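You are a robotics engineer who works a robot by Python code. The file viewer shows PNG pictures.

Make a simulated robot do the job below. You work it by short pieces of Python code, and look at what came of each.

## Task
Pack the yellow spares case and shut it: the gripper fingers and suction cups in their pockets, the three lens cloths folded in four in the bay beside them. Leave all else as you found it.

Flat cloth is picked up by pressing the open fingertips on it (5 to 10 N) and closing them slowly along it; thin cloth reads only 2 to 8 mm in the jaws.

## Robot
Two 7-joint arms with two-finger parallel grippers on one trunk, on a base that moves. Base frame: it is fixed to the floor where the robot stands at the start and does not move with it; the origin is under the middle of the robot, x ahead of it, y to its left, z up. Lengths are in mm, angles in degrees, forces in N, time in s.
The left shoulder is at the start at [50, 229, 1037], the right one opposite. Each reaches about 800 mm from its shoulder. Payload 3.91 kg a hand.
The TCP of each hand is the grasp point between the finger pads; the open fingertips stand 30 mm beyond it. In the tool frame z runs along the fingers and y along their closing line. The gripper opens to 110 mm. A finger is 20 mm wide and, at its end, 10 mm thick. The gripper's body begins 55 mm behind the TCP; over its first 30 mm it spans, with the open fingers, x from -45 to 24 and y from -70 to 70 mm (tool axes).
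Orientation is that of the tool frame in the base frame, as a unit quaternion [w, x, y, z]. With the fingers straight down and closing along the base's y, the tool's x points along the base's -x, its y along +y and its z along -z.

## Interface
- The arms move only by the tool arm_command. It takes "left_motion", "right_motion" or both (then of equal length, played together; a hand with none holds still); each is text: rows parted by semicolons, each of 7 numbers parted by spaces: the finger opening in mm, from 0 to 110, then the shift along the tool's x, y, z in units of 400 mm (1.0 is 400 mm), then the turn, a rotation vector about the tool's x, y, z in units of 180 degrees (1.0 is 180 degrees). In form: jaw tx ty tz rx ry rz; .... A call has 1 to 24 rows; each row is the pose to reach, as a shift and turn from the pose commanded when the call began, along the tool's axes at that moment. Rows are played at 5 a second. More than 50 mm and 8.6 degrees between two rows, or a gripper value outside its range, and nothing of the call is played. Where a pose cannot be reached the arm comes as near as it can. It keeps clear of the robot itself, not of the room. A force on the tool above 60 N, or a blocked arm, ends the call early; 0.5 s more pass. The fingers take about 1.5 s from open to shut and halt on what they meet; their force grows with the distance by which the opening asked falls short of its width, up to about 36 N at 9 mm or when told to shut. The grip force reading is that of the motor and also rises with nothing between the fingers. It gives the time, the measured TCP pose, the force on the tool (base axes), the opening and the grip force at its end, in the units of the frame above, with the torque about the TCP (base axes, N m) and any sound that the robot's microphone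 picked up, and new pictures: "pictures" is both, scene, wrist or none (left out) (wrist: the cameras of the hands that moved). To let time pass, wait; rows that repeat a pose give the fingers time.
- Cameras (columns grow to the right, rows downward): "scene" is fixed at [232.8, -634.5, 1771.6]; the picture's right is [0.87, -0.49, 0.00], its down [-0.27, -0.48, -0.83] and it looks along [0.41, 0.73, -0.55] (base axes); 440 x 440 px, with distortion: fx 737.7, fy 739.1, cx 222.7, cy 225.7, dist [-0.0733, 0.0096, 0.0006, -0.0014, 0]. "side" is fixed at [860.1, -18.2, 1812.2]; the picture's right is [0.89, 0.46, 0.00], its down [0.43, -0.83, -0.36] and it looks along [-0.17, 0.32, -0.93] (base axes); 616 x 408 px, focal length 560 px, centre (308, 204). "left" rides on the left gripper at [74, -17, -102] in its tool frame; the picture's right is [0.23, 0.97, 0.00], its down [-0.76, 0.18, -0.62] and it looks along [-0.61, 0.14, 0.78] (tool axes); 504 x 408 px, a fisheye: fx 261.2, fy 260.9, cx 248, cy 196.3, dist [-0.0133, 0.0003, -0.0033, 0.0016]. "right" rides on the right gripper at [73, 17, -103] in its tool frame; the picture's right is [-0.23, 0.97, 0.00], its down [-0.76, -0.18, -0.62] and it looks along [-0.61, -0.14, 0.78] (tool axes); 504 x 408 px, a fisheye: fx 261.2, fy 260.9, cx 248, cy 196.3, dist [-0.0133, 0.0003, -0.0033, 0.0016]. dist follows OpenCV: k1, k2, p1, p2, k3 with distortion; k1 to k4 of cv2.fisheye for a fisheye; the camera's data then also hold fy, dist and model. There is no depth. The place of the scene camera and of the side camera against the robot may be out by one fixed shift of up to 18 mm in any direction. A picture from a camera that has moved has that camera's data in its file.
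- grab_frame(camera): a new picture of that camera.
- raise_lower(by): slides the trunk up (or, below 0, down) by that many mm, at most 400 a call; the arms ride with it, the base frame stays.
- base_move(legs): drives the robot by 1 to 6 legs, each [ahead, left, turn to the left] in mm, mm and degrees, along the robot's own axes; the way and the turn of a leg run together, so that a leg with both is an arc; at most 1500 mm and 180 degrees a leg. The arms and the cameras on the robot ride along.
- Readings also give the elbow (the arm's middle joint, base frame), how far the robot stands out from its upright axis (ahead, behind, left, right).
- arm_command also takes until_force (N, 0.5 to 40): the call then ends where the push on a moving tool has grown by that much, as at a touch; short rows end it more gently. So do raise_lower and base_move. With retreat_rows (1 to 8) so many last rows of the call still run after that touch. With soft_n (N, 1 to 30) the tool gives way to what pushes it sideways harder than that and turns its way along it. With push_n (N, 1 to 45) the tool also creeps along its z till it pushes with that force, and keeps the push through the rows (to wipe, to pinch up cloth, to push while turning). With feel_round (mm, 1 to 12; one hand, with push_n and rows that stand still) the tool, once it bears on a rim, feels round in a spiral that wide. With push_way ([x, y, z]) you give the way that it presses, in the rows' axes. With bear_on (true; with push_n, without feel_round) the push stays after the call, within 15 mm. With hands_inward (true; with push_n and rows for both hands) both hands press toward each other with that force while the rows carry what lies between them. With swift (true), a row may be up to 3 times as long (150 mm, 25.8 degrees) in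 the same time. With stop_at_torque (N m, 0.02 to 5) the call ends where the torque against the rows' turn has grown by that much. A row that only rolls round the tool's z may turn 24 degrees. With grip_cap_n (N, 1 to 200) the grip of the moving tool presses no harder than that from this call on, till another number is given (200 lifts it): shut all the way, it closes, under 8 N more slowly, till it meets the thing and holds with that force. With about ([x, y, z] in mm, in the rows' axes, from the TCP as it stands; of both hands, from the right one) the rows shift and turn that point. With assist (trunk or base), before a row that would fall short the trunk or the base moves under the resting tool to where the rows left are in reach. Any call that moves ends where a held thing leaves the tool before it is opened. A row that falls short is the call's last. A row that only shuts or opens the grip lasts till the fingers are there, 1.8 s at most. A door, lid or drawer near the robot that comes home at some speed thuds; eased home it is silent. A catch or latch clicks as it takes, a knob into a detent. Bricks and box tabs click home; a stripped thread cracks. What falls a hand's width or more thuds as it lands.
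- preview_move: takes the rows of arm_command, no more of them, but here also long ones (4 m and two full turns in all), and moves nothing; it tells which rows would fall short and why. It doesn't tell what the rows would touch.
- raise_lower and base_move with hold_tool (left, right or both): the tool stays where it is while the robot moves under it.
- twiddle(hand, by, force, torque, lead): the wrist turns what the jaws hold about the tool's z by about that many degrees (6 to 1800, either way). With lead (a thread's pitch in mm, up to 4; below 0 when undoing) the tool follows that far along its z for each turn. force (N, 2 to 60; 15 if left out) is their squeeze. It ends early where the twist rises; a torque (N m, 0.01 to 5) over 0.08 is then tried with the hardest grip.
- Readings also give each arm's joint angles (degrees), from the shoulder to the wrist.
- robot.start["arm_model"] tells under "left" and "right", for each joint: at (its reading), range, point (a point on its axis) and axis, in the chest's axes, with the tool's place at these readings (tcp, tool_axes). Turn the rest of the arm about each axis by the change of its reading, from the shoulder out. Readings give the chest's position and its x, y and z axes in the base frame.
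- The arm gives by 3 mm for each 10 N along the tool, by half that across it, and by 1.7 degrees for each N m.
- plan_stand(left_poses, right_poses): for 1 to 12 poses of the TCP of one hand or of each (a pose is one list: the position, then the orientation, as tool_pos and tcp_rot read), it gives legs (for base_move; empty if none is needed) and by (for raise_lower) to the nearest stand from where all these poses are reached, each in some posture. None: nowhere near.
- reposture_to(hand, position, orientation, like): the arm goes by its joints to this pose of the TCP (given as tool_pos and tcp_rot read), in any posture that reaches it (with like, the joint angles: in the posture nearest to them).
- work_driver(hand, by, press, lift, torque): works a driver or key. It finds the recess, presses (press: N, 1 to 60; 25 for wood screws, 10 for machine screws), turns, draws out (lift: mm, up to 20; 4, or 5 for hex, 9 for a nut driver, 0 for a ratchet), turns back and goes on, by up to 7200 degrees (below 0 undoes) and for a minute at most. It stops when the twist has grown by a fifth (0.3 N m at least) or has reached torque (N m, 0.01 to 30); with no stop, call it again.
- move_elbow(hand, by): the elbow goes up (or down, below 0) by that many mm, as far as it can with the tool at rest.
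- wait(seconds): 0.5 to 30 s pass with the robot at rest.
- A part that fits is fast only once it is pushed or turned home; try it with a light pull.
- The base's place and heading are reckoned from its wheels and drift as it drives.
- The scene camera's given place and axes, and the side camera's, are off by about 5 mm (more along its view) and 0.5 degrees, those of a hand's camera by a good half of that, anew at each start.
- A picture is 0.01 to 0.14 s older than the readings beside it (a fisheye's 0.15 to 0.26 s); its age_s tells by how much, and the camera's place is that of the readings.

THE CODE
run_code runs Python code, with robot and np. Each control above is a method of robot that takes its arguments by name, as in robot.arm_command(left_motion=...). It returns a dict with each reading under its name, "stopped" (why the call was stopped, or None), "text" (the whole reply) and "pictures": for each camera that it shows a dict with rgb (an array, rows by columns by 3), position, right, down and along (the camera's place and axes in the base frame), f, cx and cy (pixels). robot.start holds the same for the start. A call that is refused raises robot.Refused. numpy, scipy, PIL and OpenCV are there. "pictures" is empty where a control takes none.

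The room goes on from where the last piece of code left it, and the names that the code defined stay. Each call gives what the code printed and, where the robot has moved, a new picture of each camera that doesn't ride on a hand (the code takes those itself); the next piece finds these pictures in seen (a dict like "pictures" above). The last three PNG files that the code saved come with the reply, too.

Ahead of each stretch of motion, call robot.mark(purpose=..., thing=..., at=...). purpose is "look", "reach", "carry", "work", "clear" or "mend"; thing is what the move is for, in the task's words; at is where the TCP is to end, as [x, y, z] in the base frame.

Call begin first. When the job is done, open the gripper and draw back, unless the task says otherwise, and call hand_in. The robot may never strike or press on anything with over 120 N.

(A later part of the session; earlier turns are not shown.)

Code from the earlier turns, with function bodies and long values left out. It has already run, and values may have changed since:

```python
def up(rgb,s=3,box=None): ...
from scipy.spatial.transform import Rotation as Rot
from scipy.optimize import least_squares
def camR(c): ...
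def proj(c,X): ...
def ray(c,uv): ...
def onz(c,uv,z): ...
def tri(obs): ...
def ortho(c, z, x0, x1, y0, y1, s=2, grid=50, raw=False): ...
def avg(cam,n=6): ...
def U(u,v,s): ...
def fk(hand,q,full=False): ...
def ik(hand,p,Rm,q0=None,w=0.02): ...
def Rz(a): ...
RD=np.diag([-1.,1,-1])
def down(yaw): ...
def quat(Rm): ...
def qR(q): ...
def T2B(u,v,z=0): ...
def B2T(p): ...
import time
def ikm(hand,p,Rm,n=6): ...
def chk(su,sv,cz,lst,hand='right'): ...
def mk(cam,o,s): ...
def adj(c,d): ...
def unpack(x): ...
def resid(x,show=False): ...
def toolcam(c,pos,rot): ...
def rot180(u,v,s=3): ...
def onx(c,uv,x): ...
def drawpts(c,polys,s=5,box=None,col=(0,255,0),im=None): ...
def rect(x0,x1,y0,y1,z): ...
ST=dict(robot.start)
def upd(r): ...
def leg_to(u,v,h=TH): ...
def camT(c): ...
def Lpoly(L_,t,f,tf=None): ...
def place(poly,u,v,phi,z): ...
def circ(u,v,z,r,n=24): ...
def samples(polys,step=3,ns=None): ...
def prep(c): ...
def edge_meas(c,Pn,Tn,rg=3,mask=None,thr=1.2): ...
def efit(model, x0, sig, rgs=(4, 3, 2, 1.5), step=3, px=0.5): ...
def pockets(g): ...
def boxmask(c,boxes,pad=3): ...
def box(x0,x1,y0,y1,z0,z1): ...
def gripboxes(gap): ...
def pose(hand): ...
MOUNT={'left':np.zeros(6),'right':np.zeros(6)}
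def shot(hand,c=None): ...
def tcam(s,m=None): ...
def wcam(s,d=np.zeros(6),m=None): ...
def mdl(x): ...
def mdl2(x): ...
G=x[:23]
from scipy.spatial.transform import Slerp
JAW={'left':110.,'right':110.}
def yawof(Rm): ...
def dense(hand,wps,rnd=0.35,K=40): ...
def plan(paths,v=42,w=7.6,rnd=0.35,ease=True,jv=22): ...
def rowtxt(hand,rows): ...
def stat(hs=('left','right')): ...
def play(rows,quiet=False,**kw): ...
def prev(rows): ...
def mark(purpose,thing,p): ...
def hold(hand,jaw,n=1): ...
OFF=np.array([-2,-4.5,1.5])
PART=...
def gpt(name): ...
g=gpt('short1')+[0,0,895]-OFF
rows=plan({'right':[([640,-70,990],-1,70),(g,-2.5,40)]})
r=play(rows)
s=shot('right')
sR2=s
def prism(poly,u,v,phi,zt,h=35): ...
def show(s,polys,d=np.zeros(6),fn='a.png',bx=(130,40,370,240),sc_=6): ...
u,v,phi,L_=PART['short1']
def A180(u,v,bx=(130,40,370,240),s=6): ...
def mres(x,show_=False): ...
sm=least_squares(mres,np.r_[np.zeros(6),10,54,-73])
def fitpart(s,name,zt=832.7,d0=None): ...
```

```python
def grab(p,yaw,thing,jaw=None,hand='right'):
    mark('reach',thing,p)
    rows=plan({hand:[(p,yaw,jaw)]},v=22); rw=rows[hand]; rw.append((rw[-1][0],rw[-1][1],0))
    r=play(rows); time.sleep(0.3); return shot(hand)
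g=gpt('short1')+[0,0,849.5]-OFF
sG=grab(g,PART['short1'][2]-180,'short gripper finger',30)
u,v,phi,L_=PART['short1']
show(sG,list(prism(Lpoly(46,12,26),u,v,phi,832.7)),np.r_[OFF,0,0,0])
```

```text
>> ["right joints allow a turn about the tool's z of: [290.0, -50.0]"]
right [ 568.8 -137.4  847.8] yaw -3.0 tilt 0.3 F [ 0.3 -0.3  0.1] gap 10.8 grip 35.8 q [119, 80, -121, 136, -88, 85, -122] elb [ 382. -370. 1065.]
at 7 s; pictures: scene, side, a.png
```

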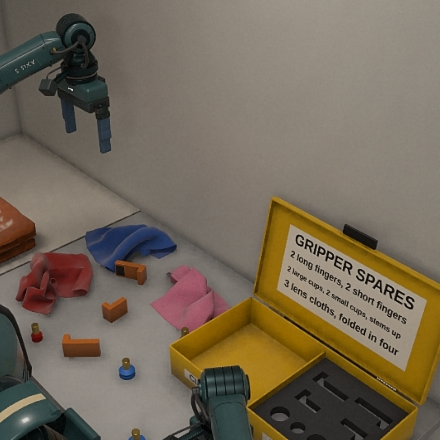

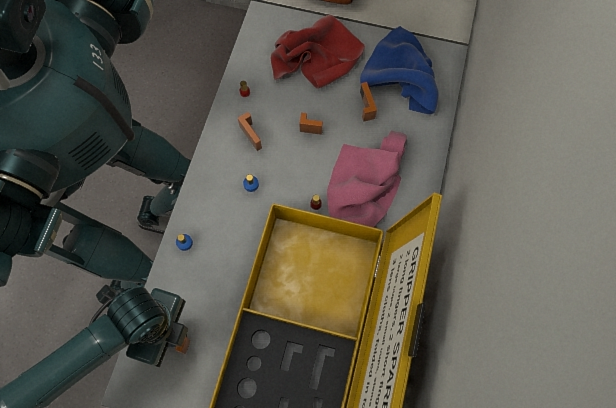

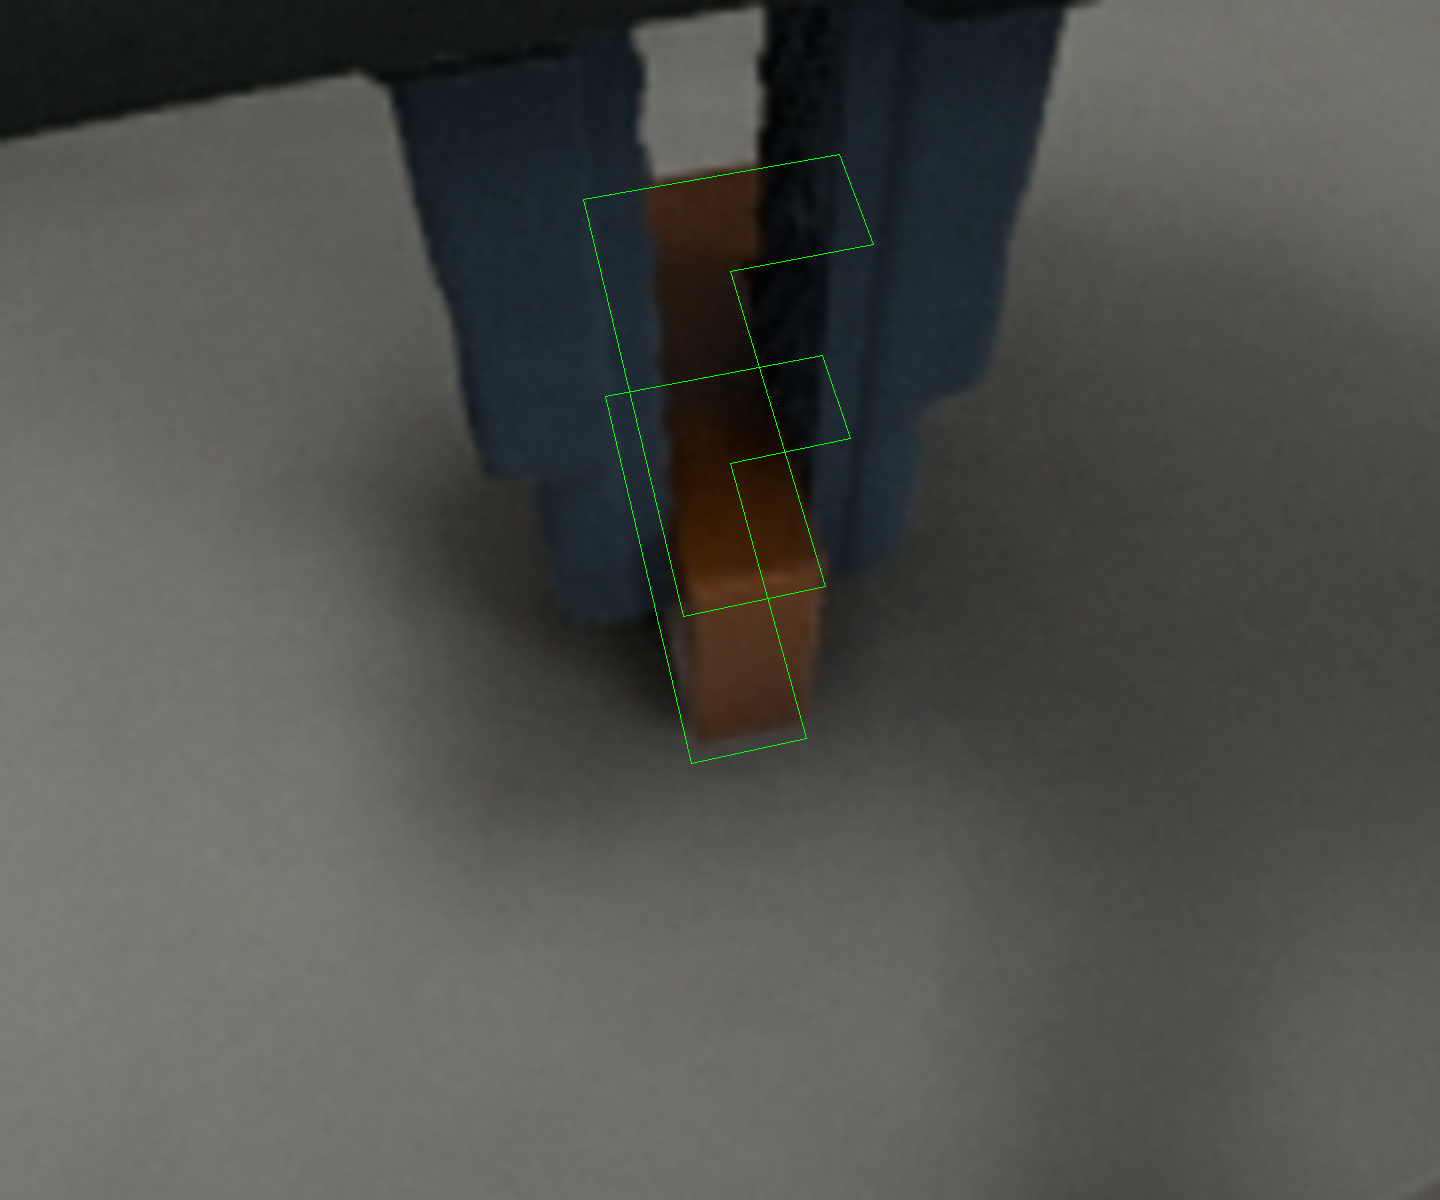

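```python
def pres(x,sh=False):
    u,v,phi,zt,L_,t,h,f=x[:8]; e=[]
    def Pp(a,b,z): return np.array([u,v,z])+Rz(phi)@[a,b,0]
    c=wcam(sR2,np.r_[OFF,0,0,0]); c2=wcam(sG,np.r_[OFF+x[8:11],0,0,0])
    for cc,p,uv in [(c,Pp(0,0,zt),(663,441)),(c,Pp(0,f,zt),(866,398)),(c,Pp(L_,0,zt),(738,775)),(c,Pp(L_,t,zt),(841,755)),(c,Pp(L_,0,zt-h),(742,862)),(c,Pp(L_,t,zt-h),(826,845)),
                    (c2,Pp(L_,0,zt),(690,590)),(c2,Pp(L_,t,zt),(827,562)),(c2,Pp(L_,0,zt-h),(697,741)),(c2,Pp(L_,t,zt-h),(806,720))]:
        e.append(proj(cc,p)-A180(*uv))
    e.append([0,proj(c2,Pp(0,t,zt))[1]-A180(720,168)[1]])
    if sh: print(np.round(e,1).tolist())
    return np.r_[np.ravel(e)/0.6,(h-35)/1,(L_-45.3)/0.7,(t-11.8)/.5,(f-25.5)/.7,x[8:11]/[.4,1,.4]]
sp=least_squares(pres,[*PART['short1'][:3],832,46,12,35,26,0,0,0]); print(sp.x.round(1)); pres(sp.x,True)
x=sp.x; p,Rm=pose('right'); cor=Rm.T@(np.array([x[0],x[1],x[3]])-(p+OFF+x[8:11])); print('corner in tool',cor.round(1))
```

```text
[ 5.964e+02 -1.374e+02  1.766e+02  8.328e+02  4.460e+01  1.150e+01
  3.480e+01  2.560e+01 -4.000e-01  9.000e-01 -3.000e-01]
[[0.2, 0.9], [0.0, -0.0], [-0.1, 0.1], [-0.3, 0.4], [0.4, -0.4], [-0.2, -0.2], [0.0, -0.2], [0.2, -0.3], [-0.0, -0.0], [-0.2, 0.3], [0.0, -0.4]]
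corner in tool [-29.8   5.4  16.1]
at 7 s; pictures: none, as the robot has not moved
```

```python
LS,LL,TW,FW,PH=44.7,68.7,11.5,25.5,35
def pocket_c(k):
    t,f,Ll,Ls=G[:4]; i={'pl1':0,'pl2':1,'ps1':2,'ps2':3,'c1':4,'c2':5,'c3':6,'c4':7}[k]; u,v=G[6+2*i:8+2*i]
    if i>=4: return np.array([u,v,844.5])
    phi=(-90 if i%2==0 else 90)+G[22]; return np.array([u,v,844.5])+Rz(phi)@[(Ll if i<2 else Ls)/2,t/2,0]
HELD=np.array([-7.5,0,51.])  # bottom centre of the bar in the tool frame
psi=-90+G[22]
def tcp_for(pc,psi,dz): return pc+[0,0,dz]-down(psi)@HELD
h=tcp_for(pocket_c('ps2'),psi,9)-OFF; p,_=pose('right')
rows=plan({'right':[(p+[8,-3,85],-18),([700,-172,965],-52),(h+[-4,0,42],-82),(h,psi)]}); prev(rows)
mark('carry','short gripper finger',h-[0,0,26]); r=play(rows); time.sleep(0.3)
def heldbox(kind):
    if kind=='cup': return [box(HELD[0]-16,HELD[0]+16,-16,16,HELD[2]-38,HELD[2])]
    L_=kind; return [box(HELD[0]-L_/2,HELD[0]+L_/2,-7,7,HELD[2]-35,HELD[2]),box(HELD[0]-L_/2,HELD[0]-L_/2+12,-21,21,HELD[2]-35,HELD[2]),box(HELD[0]+L_/2-12,HELD[0]+L_/2,-7,7,HELD[2]-35,HELD[2])]
FILLED=set(); PK=['pl1','pl2','ps1','ps2','c1','c2','c3','c4']
def reg(s,kind,d0=None,fn='a.png',rgs=(8,6,4,3,2)):
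    mk_=boxmask(tcam(s),gripboxes(s['gap'])+(heldbox(kind) if kind else []),2); pk_=[p for k,p in zip(PK,pockets(G)) if k not in FILLED]
    d0=np.r_[OFF,0,0,0] if d0 is None else d0
    d,q=efit(lambda x:[(wcam(s,x),pk_,mk_)],d0,[4,4,3,.4,.4,.7],rgs=rgs,step=2); print('reg',d.round(2),q)
    drawpts(wcam(s,d),pockets(G),4,(70,0,430,260)).rotate(180).save(fn); return d
sH=shot('right'); d=reg(sH,LS)
```

```text
preview 13 rows: every row is in reach
  >> ["right joints allow a turn about the tool's z of: [240.0, -100.0]"]
right [ 788.9 -199.1  903.4] yaw -90.4 tilt 0.3 F [ 0.2 -0.  -0.2] gap 10.8 grip 36.1 q [115, 51, -119, 78, -73, 84, -67] elb [ 504. -298. 1116.]
reg [-1.5  -0.43  1.89  0.61  0.29 -0.12] (279, 0.19)
at 10 s; pictures: scene, side, a.png
```

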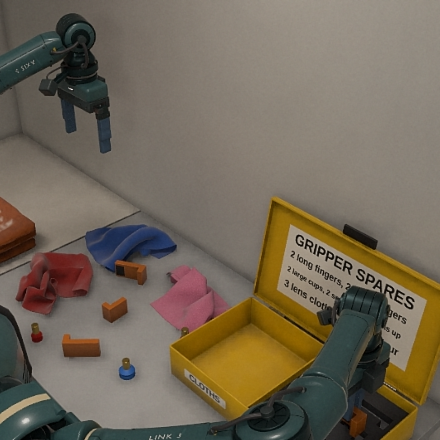

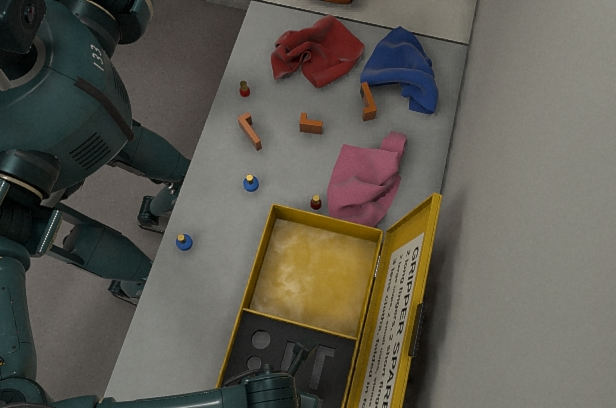

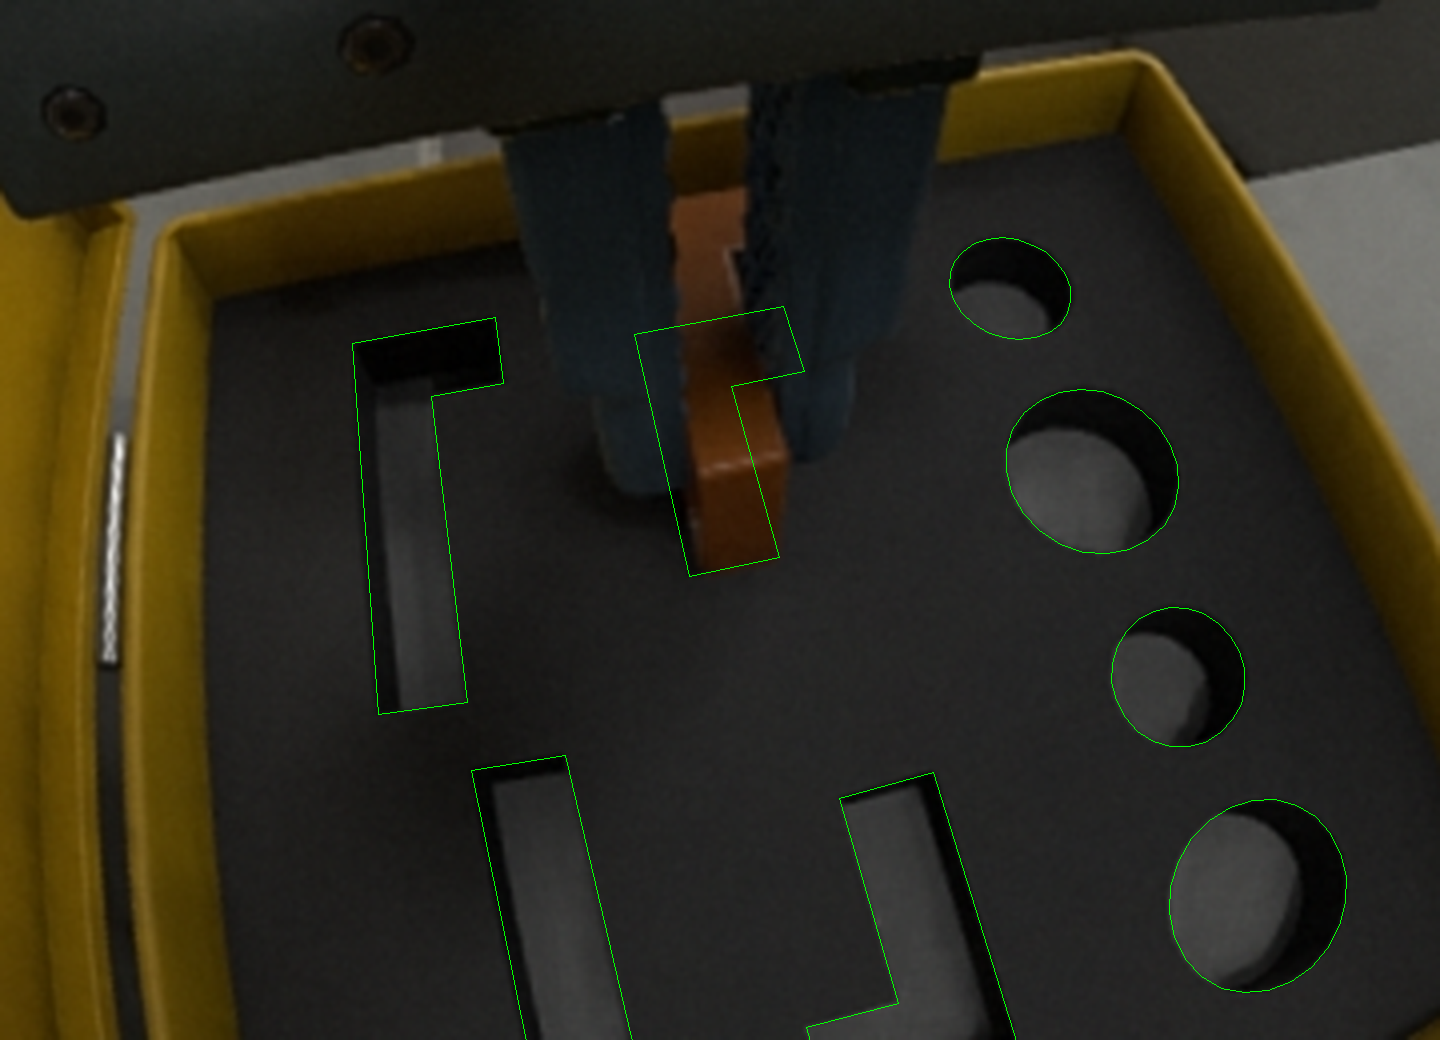

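```python
def heldpoly(L_,sgn=1):
    # sgn=1: tip toward the camera (+x); foot then lies to tool -y
    P_=Lpoly(L_,TW,FW)-[L_/2,TW/2]; P_=np.c_[sgn*P_[:,0],-sgn*P_[:,1],np.zeros(7)]+HELD
    return [P_,P_-[0,0,PH]]
def showheld(s,polys,d=None,fn='b.png',dep=18):
    bx=(190,60,310,210); im=drawpts(tcam(s),polys,8,bx,(0,255,255)); im.rotate(180).save(fn)
showheld(sH,heldpoly(LS))
drawpts(wcam(sH,d),[p-[0,0,18] for p in pockets(G)],4,(70,0,430,260)).rotate(180).save('a.png')
def heldw(s,d): return s['p']+d[:3]+Rot.from_rotvec(np.radians(d[3:6])).as_matrix()@s['R']@HELD
print(heldw(sH,d)-pocket_c('ps2'))
```

```text
[0.61885705 5.35939054 9.68921386]
at 10 s; pictures: b.png, a.png
```

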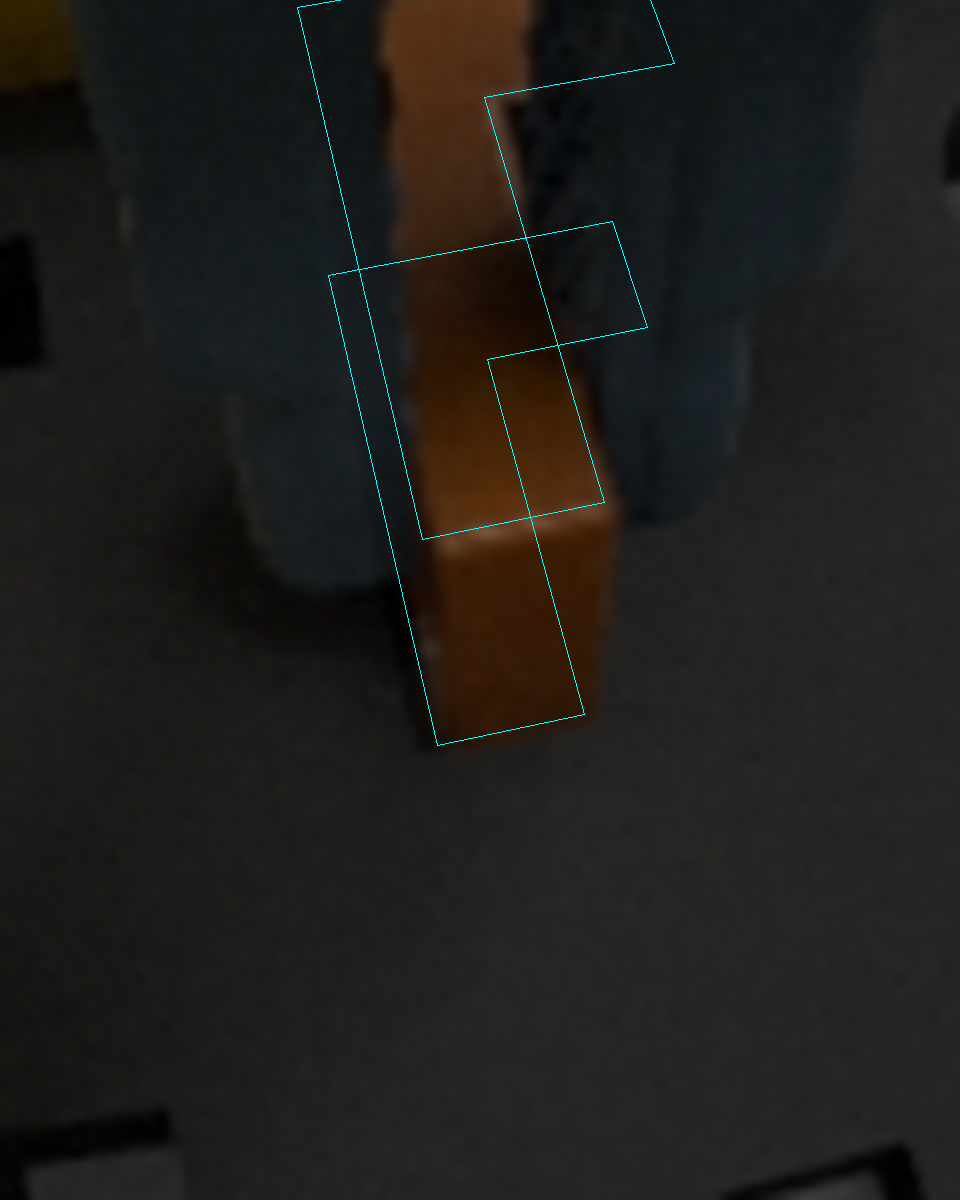

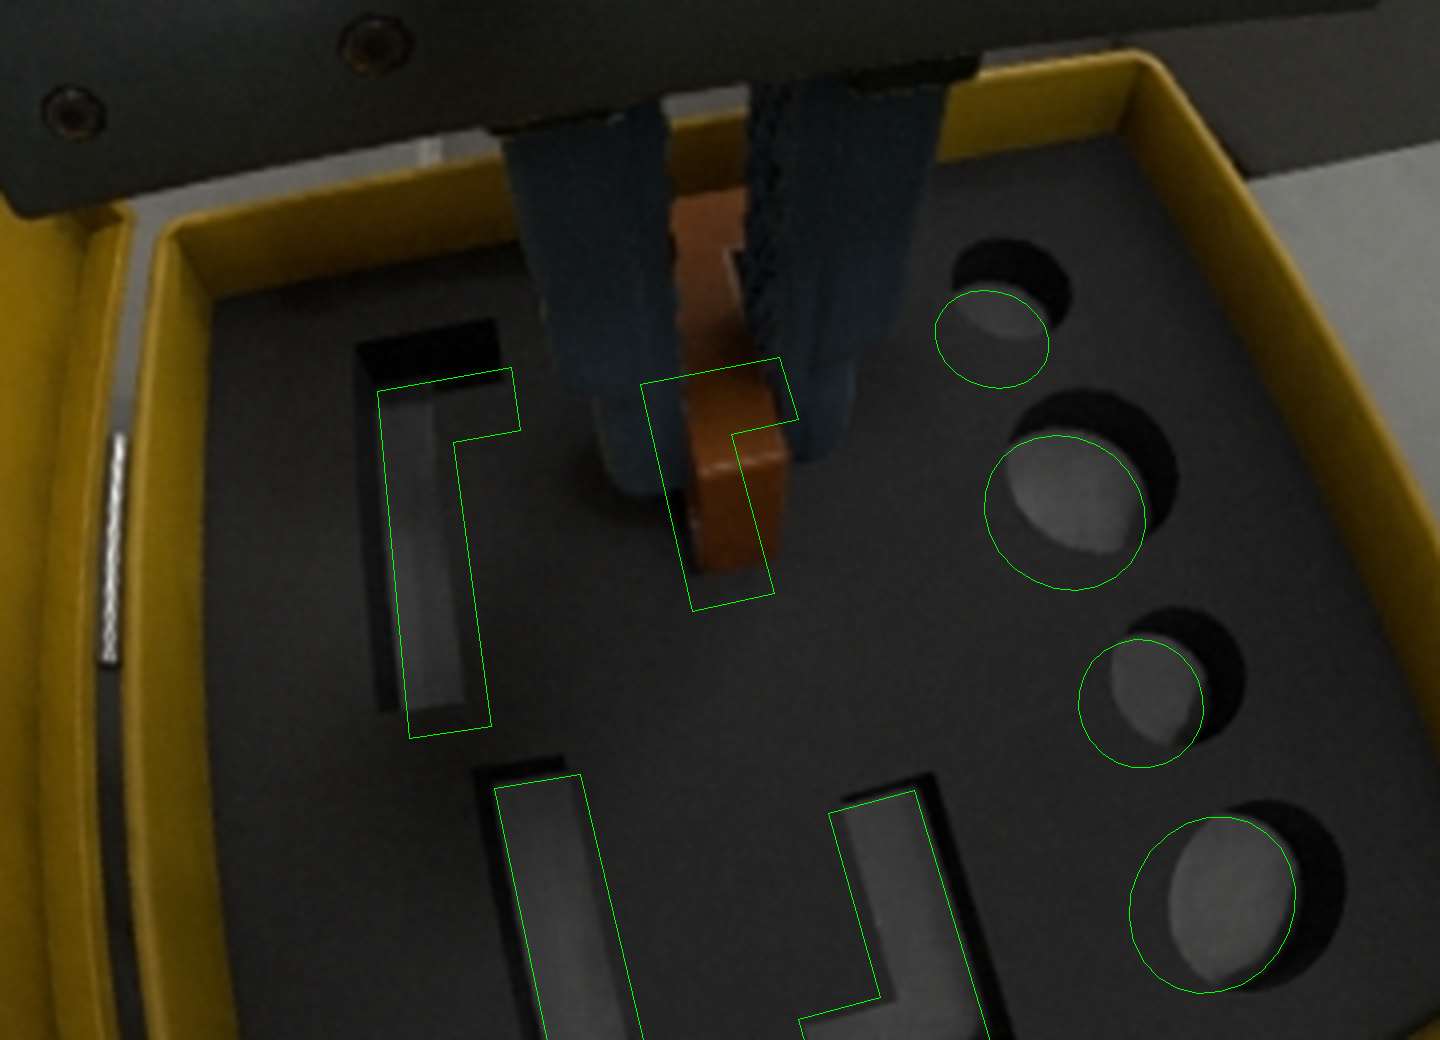

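```python
def insert(s,d,k,thing,dyaw=0,over=3):
    e=heldw(s,d)-pocket_c(k); p,Rm=pose('right'); print('err',e.round(1))
    R2=Rz(dyaw)@Rm; p1=p+Rm@HELD-R2@HELD-[e[0],e[1],0]
    a=p1-[0,0,max(e[2]-4,1)]; b=p1-[0,0,e[2]+15+over]
    mark('carry',thing,b+[0,0,over])
    j=JAW['right']; rows={'right':[(a,R2,j)]+[(a+(b-a)*t,R2,j) for t in np.linspace(0,1,7)[1:]]}
    r=play(rows,until_force=5); p2,_=pose('right'); print('depth',round(p[2]-p2[2]-e[2],1)); return r
HELD=np.array([-7.0,-0.8,51.])
r=insert(sH,d,'ps2','short gripper finger',dyaw=0.2); time.sleep(.3)
s=shot('right'); up(s['tc']['rgb'],4,(70,0,430,260)).rotate(180).save('a.png')
```

```text
err [-0.2  5.9  9.7]
  >> ["right joints allow a turn about the tool's z of: [240.0, -100.0]", "stopped in row 7 (right hand): the force on the tool changed by as much as was asked; the commanded pose now lies on the row's line, as far along as the tool got"]
STOPPED stopped in row 7 (right hand): the force on the tool changed by as much as was asked; the commanded pose now lies on the row's line, as far along as the tool got
right [ 788.6 -205.1  879.6] yaw -90.3 tilt 0.3 F [ 0.1 -0.1  0.7] gap 10.8 grip 36.6 q [113, 52, -121, 78, -73, 81, -68] elb [ 505. -300. 1109.]
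depth 14.1
at 12 s; pictures: scene, side, a.png
```

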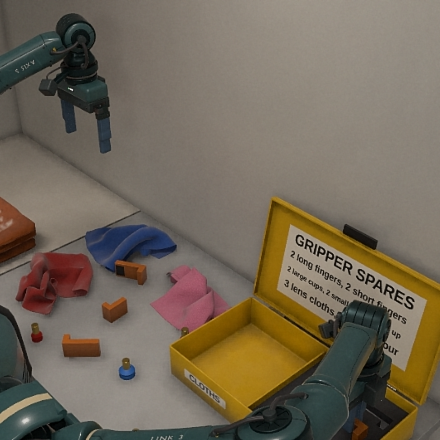

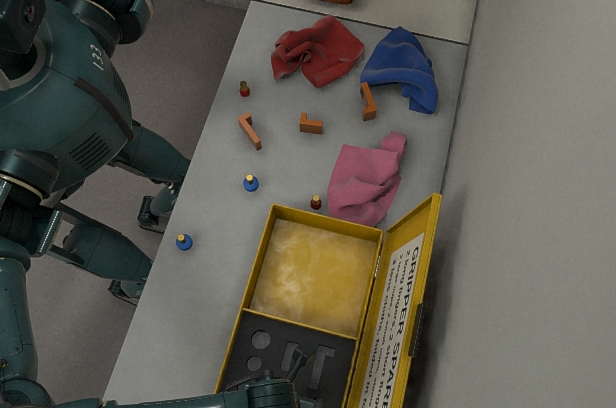

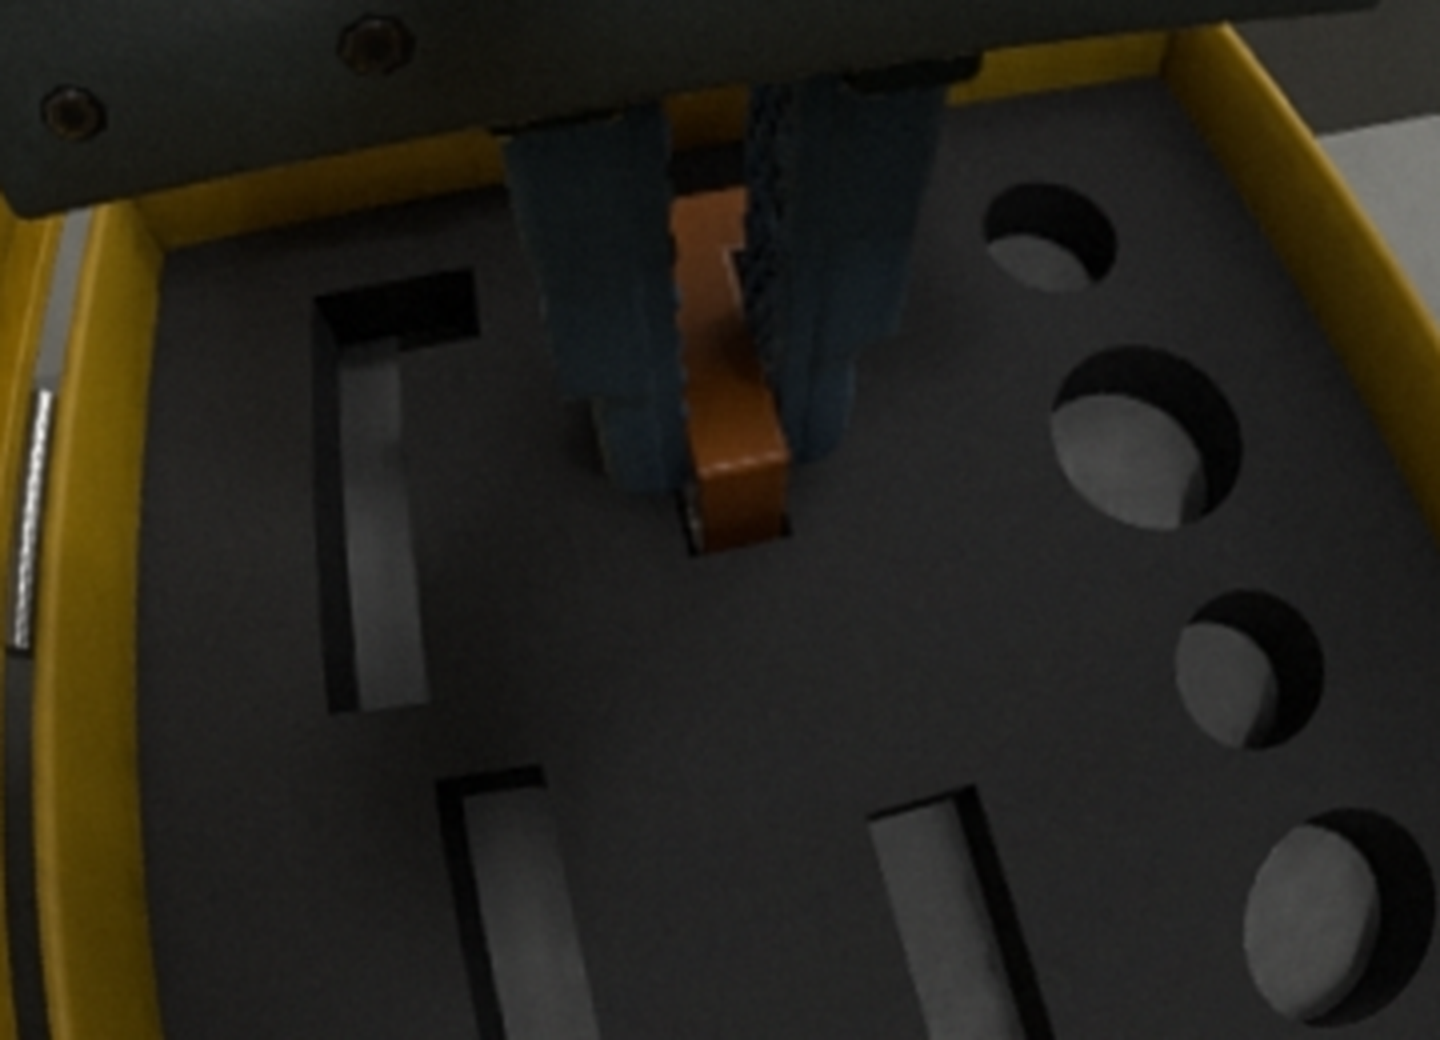

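```python
OFF=np.array([-1.8,-0.3,1.7]); FILLED.add('ps2')
CUP={'blue2':(527.2,33.7,15),'blue1':(614.1,180.1,15),'red2':(747.5,171.3,11),'red1':(541.4,378.9,11)}
def release(thing,jaw=23,lift=45,hand='right'):
    p,Rm=pose(hand); mark('clear',thing,p+[0,0,lift])
    play({hand:[(p,Rm,jaw),(p+[0,0,lift*.25],Rm,jaw),(p+[0,0,lift*.7],Rm,jaw)]},quiet=True)
def leave(thing,wps,nxt,jaw=23,hand='right',pv=True):
    # open, then one flowing path up and on to the next thing
    p,Rm=pose(hand); mark('clear',thing,p); play({hand:[(p,Rm,jaw)]},quiet=True)
    p,Rm=pose(hand); rows=plan({hand:[(p+[0,0,60],None,jaw)]+wps})
    if pv:
        r=prev(rows)
        if 'every row' not in r['text']: return None
    mark('reach',nxt,wps[-1][0]); r=play(rows); time.sleep(.3); return shot(hand)
def cupm(u,v,r_,zt=834.3): return [circ(u,v,zt,6,12),circ(u,v,zt-31,r_,20),circ(u,v,zt-37,r_,20)]
h=np.array([*CUP['blue2'][:2],893])-OFF
s=leave('short gripper finger',[([640,-70,960],-80,32),(h+[8,-8,35],-75,36),(h,-75,36)],'large suction cup')
show(s,cupm(*CUP['blue2']),np.r_[OFF,0,0,0],bx=(170,50,330,190),sc_=7)
```

```text
>> ["right joints allow a turn about the tool's z of: [240.0, -100.0]"]
preview 12 rows: every row is in reach
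  >> ["right joints allow a turn about the tool's z of: [210.0, -160.0]"]
right [527.8  33.4 891.7] yaw -74.7 tilt 0.1 F [-0.1  0.1  0.3] gap 35.8 grip 0.0 q [125, 40, -114, 140, -72, 71, -13] elb [ 521. -252. 1175.]
at 16 s; pictures: scene, side, a.png
```

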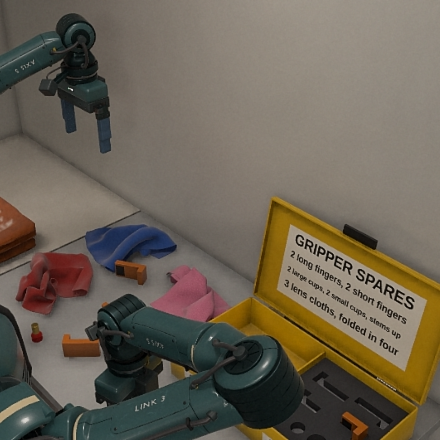

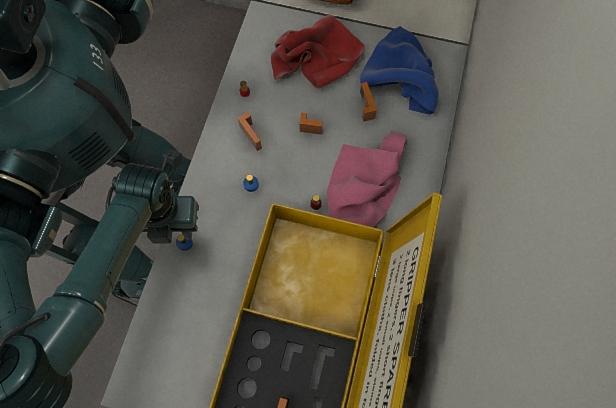

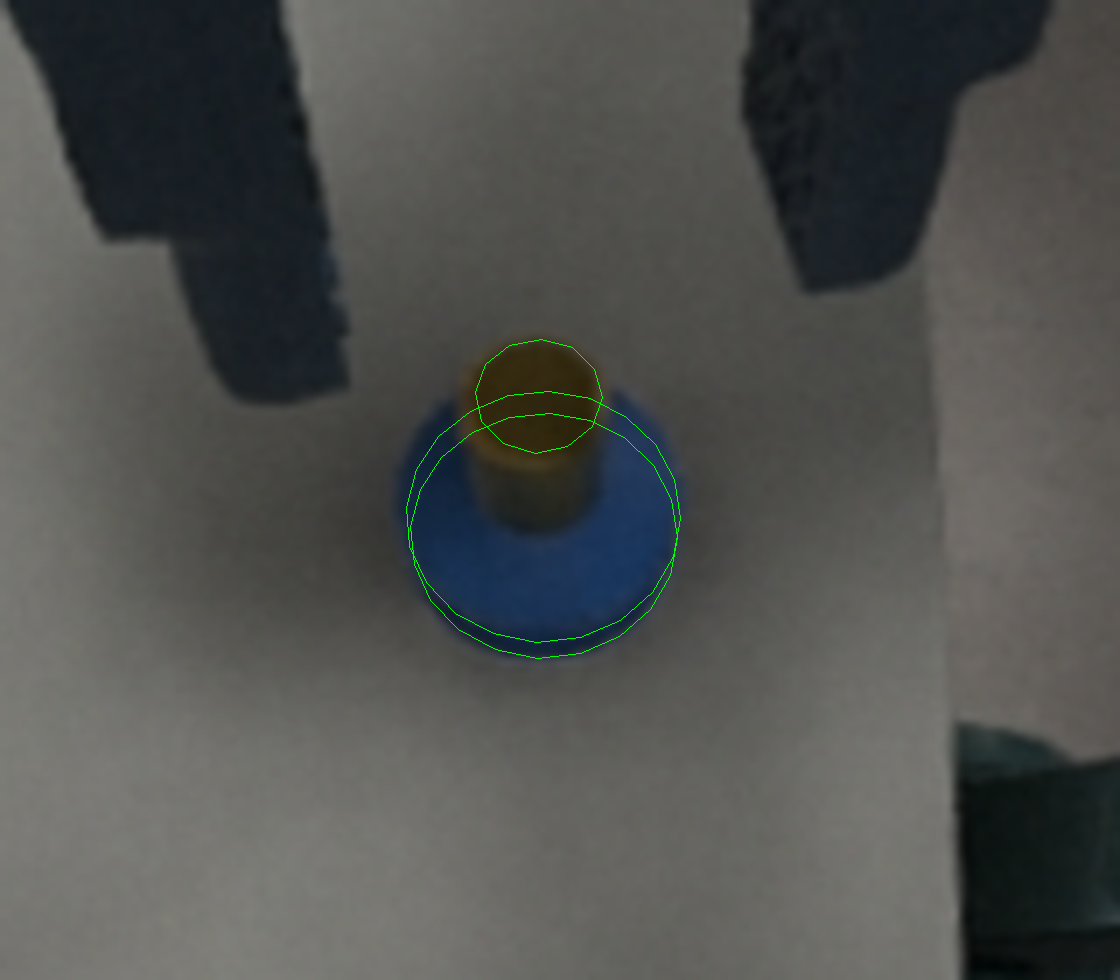

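```python
g=np.array([527.7,34.3,850.3])-OFF
sG=grab(g,-75,'large suction cup',28)
HELD=np.array([0,-0.8,52.7])
def carry(k,thing,psi,via,kind):
    p,Rm=pose('right'); h=tcp_for(pocket_c(k),psi,9)-OFF; y0=yawof(Rm); 
    if via is None: via=[]
    wps=[(p+[0,0,88],y0+(psi-y0)*.12)]+via+[(h+[-3,3,46],psi-(psi-y0)*.08),(h,psi)]
    rows=plan({'right':wps}); r=prev(rows)
    if 'every row' not in r['text']: return None,None
    mark('carry',thing,h-[0,0,24]); play(rows); time.sleep(.3); s=shot('right'); return s,reg(s,kind)
def heldcup(r_): return [circ(HELD[0],HELD[1],HELD[2],r_),circ(HELD[0],HELD[1],HELD[2]-10,r_),circ(HELD[0],HELD[1],HELD[2]-37,7)]
if 10<ST['right_finger_gap']<16:
    sH,d=carry('c3','large suction cup',-90,[([630,-80,962],-83)],'cup'); showheld(sH,heldcup(15)); print(heldw(sH,d)-pocket_c('c3'))
```

```text
>> ["right joints allow a turn about the tool's z of: [190.0, -160.0]"]
right [529.4  33.7 848.5] yaw -75.0 tilt 0.2 F [0.1 0.2 0. ] gap 12.2 grip 36.6 q [120, 38, -119, 141, -82, 66, -9] elb [ 539. -241. 1158.]
preview 11 rows: every row is in reach
  >> ["right joints allow a turn about the tool's z of: [230.0, -110.0]"]
right [ 723.8 -189.   903.6] yaw -90.2 tilt 0.2 F [-0.2 -0.2 -0.2] gap 12.2 grip 36.0 q [121, 61, -120, 97, -76, 86, -58] elb [ 459. -331. 1112.]
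reg [-1.57 -0.71  5.68  0.88  0.74  0.29] (225, 0.2)
[-0.11445607 -0.41731756 12.10136881]
at 20 s; pictures: scene, side, a.png, b.png
```

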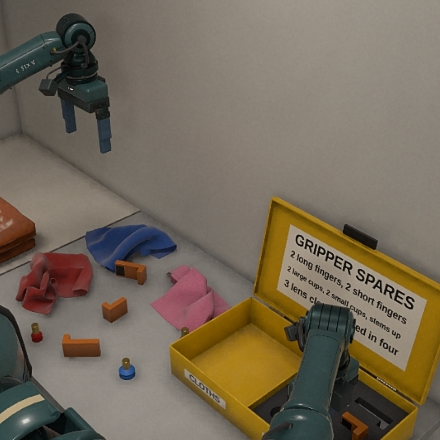

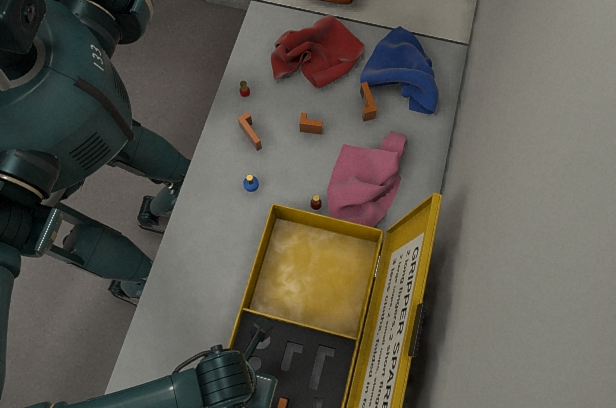

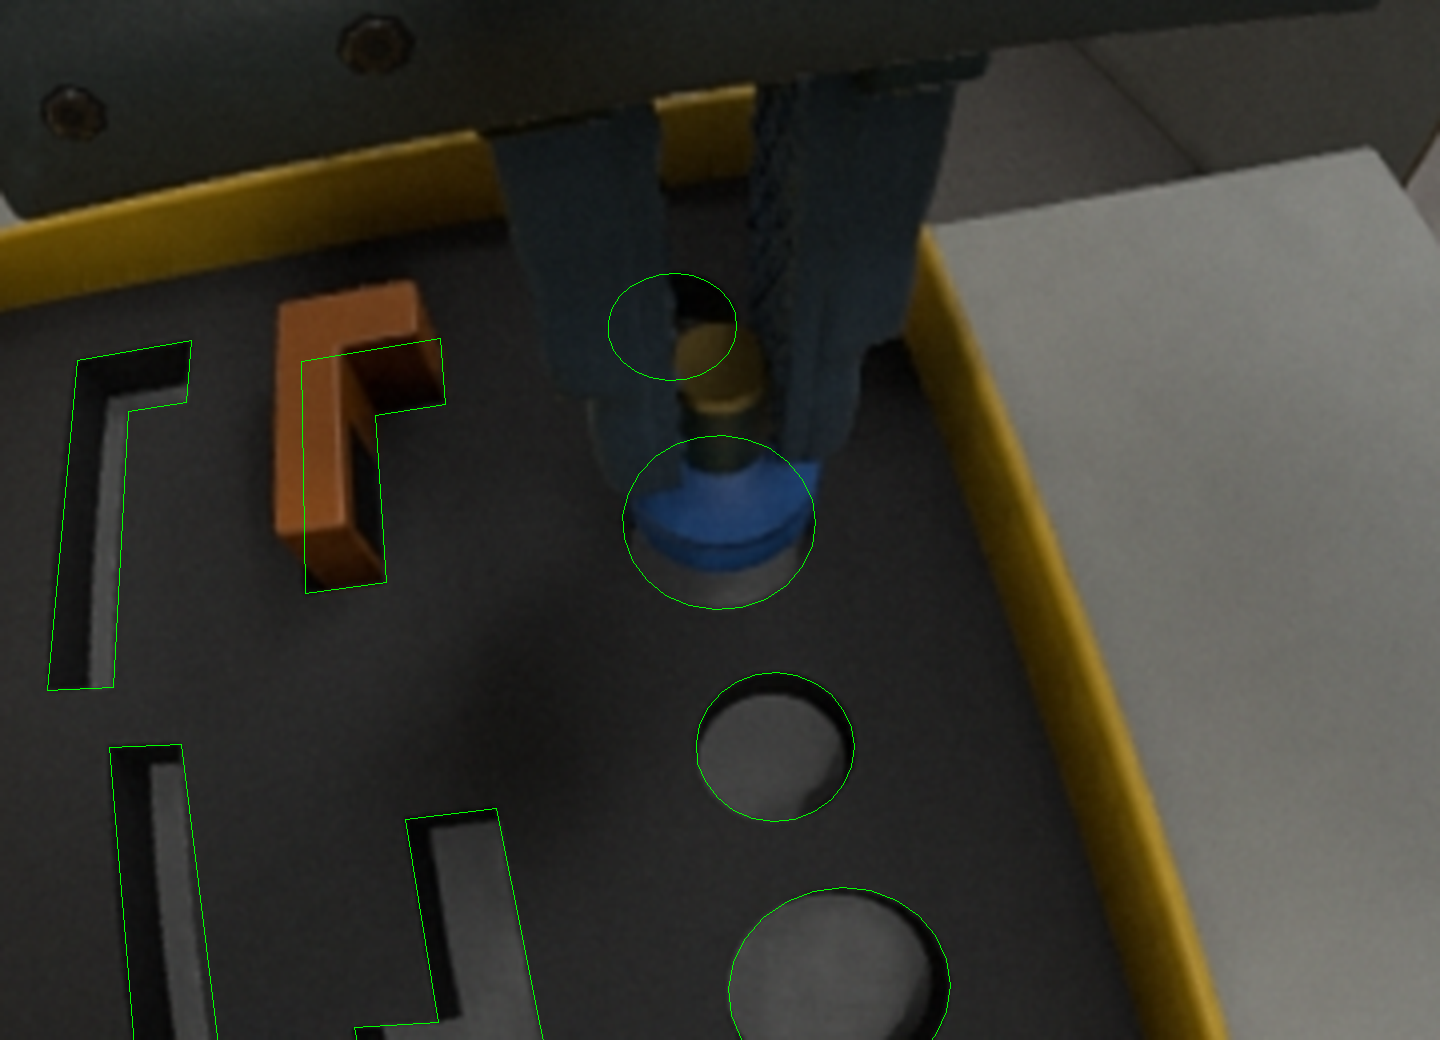

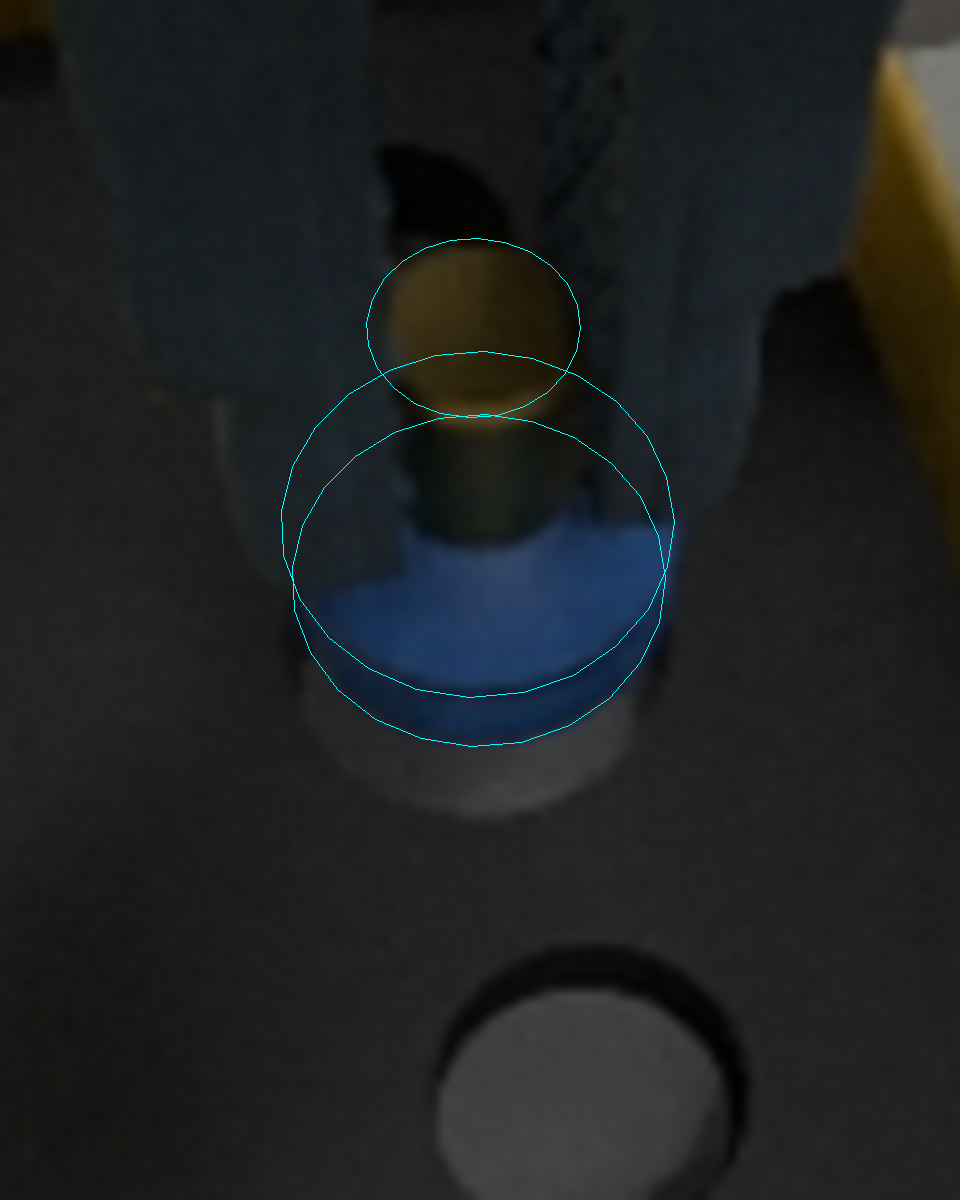

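```python
HELD=np.array([0,-1.1,52.7])
def ins(s,d,k,thing,**kw):
    z0=pose('right')[0][2]; e=heldw(s,d)-pocket_c(k); insert(s,d,k,thing,**kw); dep=z0-pose('right')[0][2]-e[2]
    ok=dep>11
    if ok: FILLED.add(k)
    return ok
def fitcup(s,name):
    u,v,r_=CUP[name]; mk_=boxmask(tcam(s),gripboxes(s['gap']),2); c=wcam(s,np.r_[OFF,0,0,0])
    drawpts(c,[circ(u,v,834.3,6.7,16),circ(u,v,808,r_),circ(u,v,797.6,r_)],7,(170,50,330,190)).rotate(180).save('a.png')
if ins(sH,d,'c3','large suction cup'):
    h=np.array([*CUP['blue1'][:2],893])-OFF
    s=leave('large suction cup',[([665,0,960],-85,32),(h+[3,-10,40],-78,36),(h,-78,36)],'large suction cup',jaw=22); fitcup(s,'blue1')
```

```text
err [-0.4 -0.4 12.1]
  >> ["right joints allow a turn about the tool's z of: [230.0, -110.0]", "stopped in row 7 (right hand): the force on the tool changed by as much as was asked; the commanded pose now lies on the row's line, as far along as the tool got"]
STOPPED stopped in row 7 (right hand): the force on the tool changed by as much as was asked; the commanded pose now lies on the row's line, as far along as the tool got
right [ 723.9 -188.   879.6] yaw -90.2 tilt 0.2 F [ 0.1 -0.1  0.2] gap 12.2 grip 36.1 q [119, 61, -122, 98, -77, 82, -57] elb [ 462. -331. 1108.]
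depth 11.9
  >> ["right joints allow a turn about the tool's z of: [230.0, -110.0]"]
preview 12 rows: every row is in reach
  >> ["right joints allow a turn about the tool's z of: [230.0, -160.0]"]
right [615.4 180.4 891.3] yaw -77.9 tilt 0.3 F [ 0.1 -0.2 -0.2] gap 35.3 grip 0.0 q [117, 11, -109, 107, -67, 70, -14] elb [ 587. -105. 1174.]
at 26 s; pictures: scene, side, a.png
```

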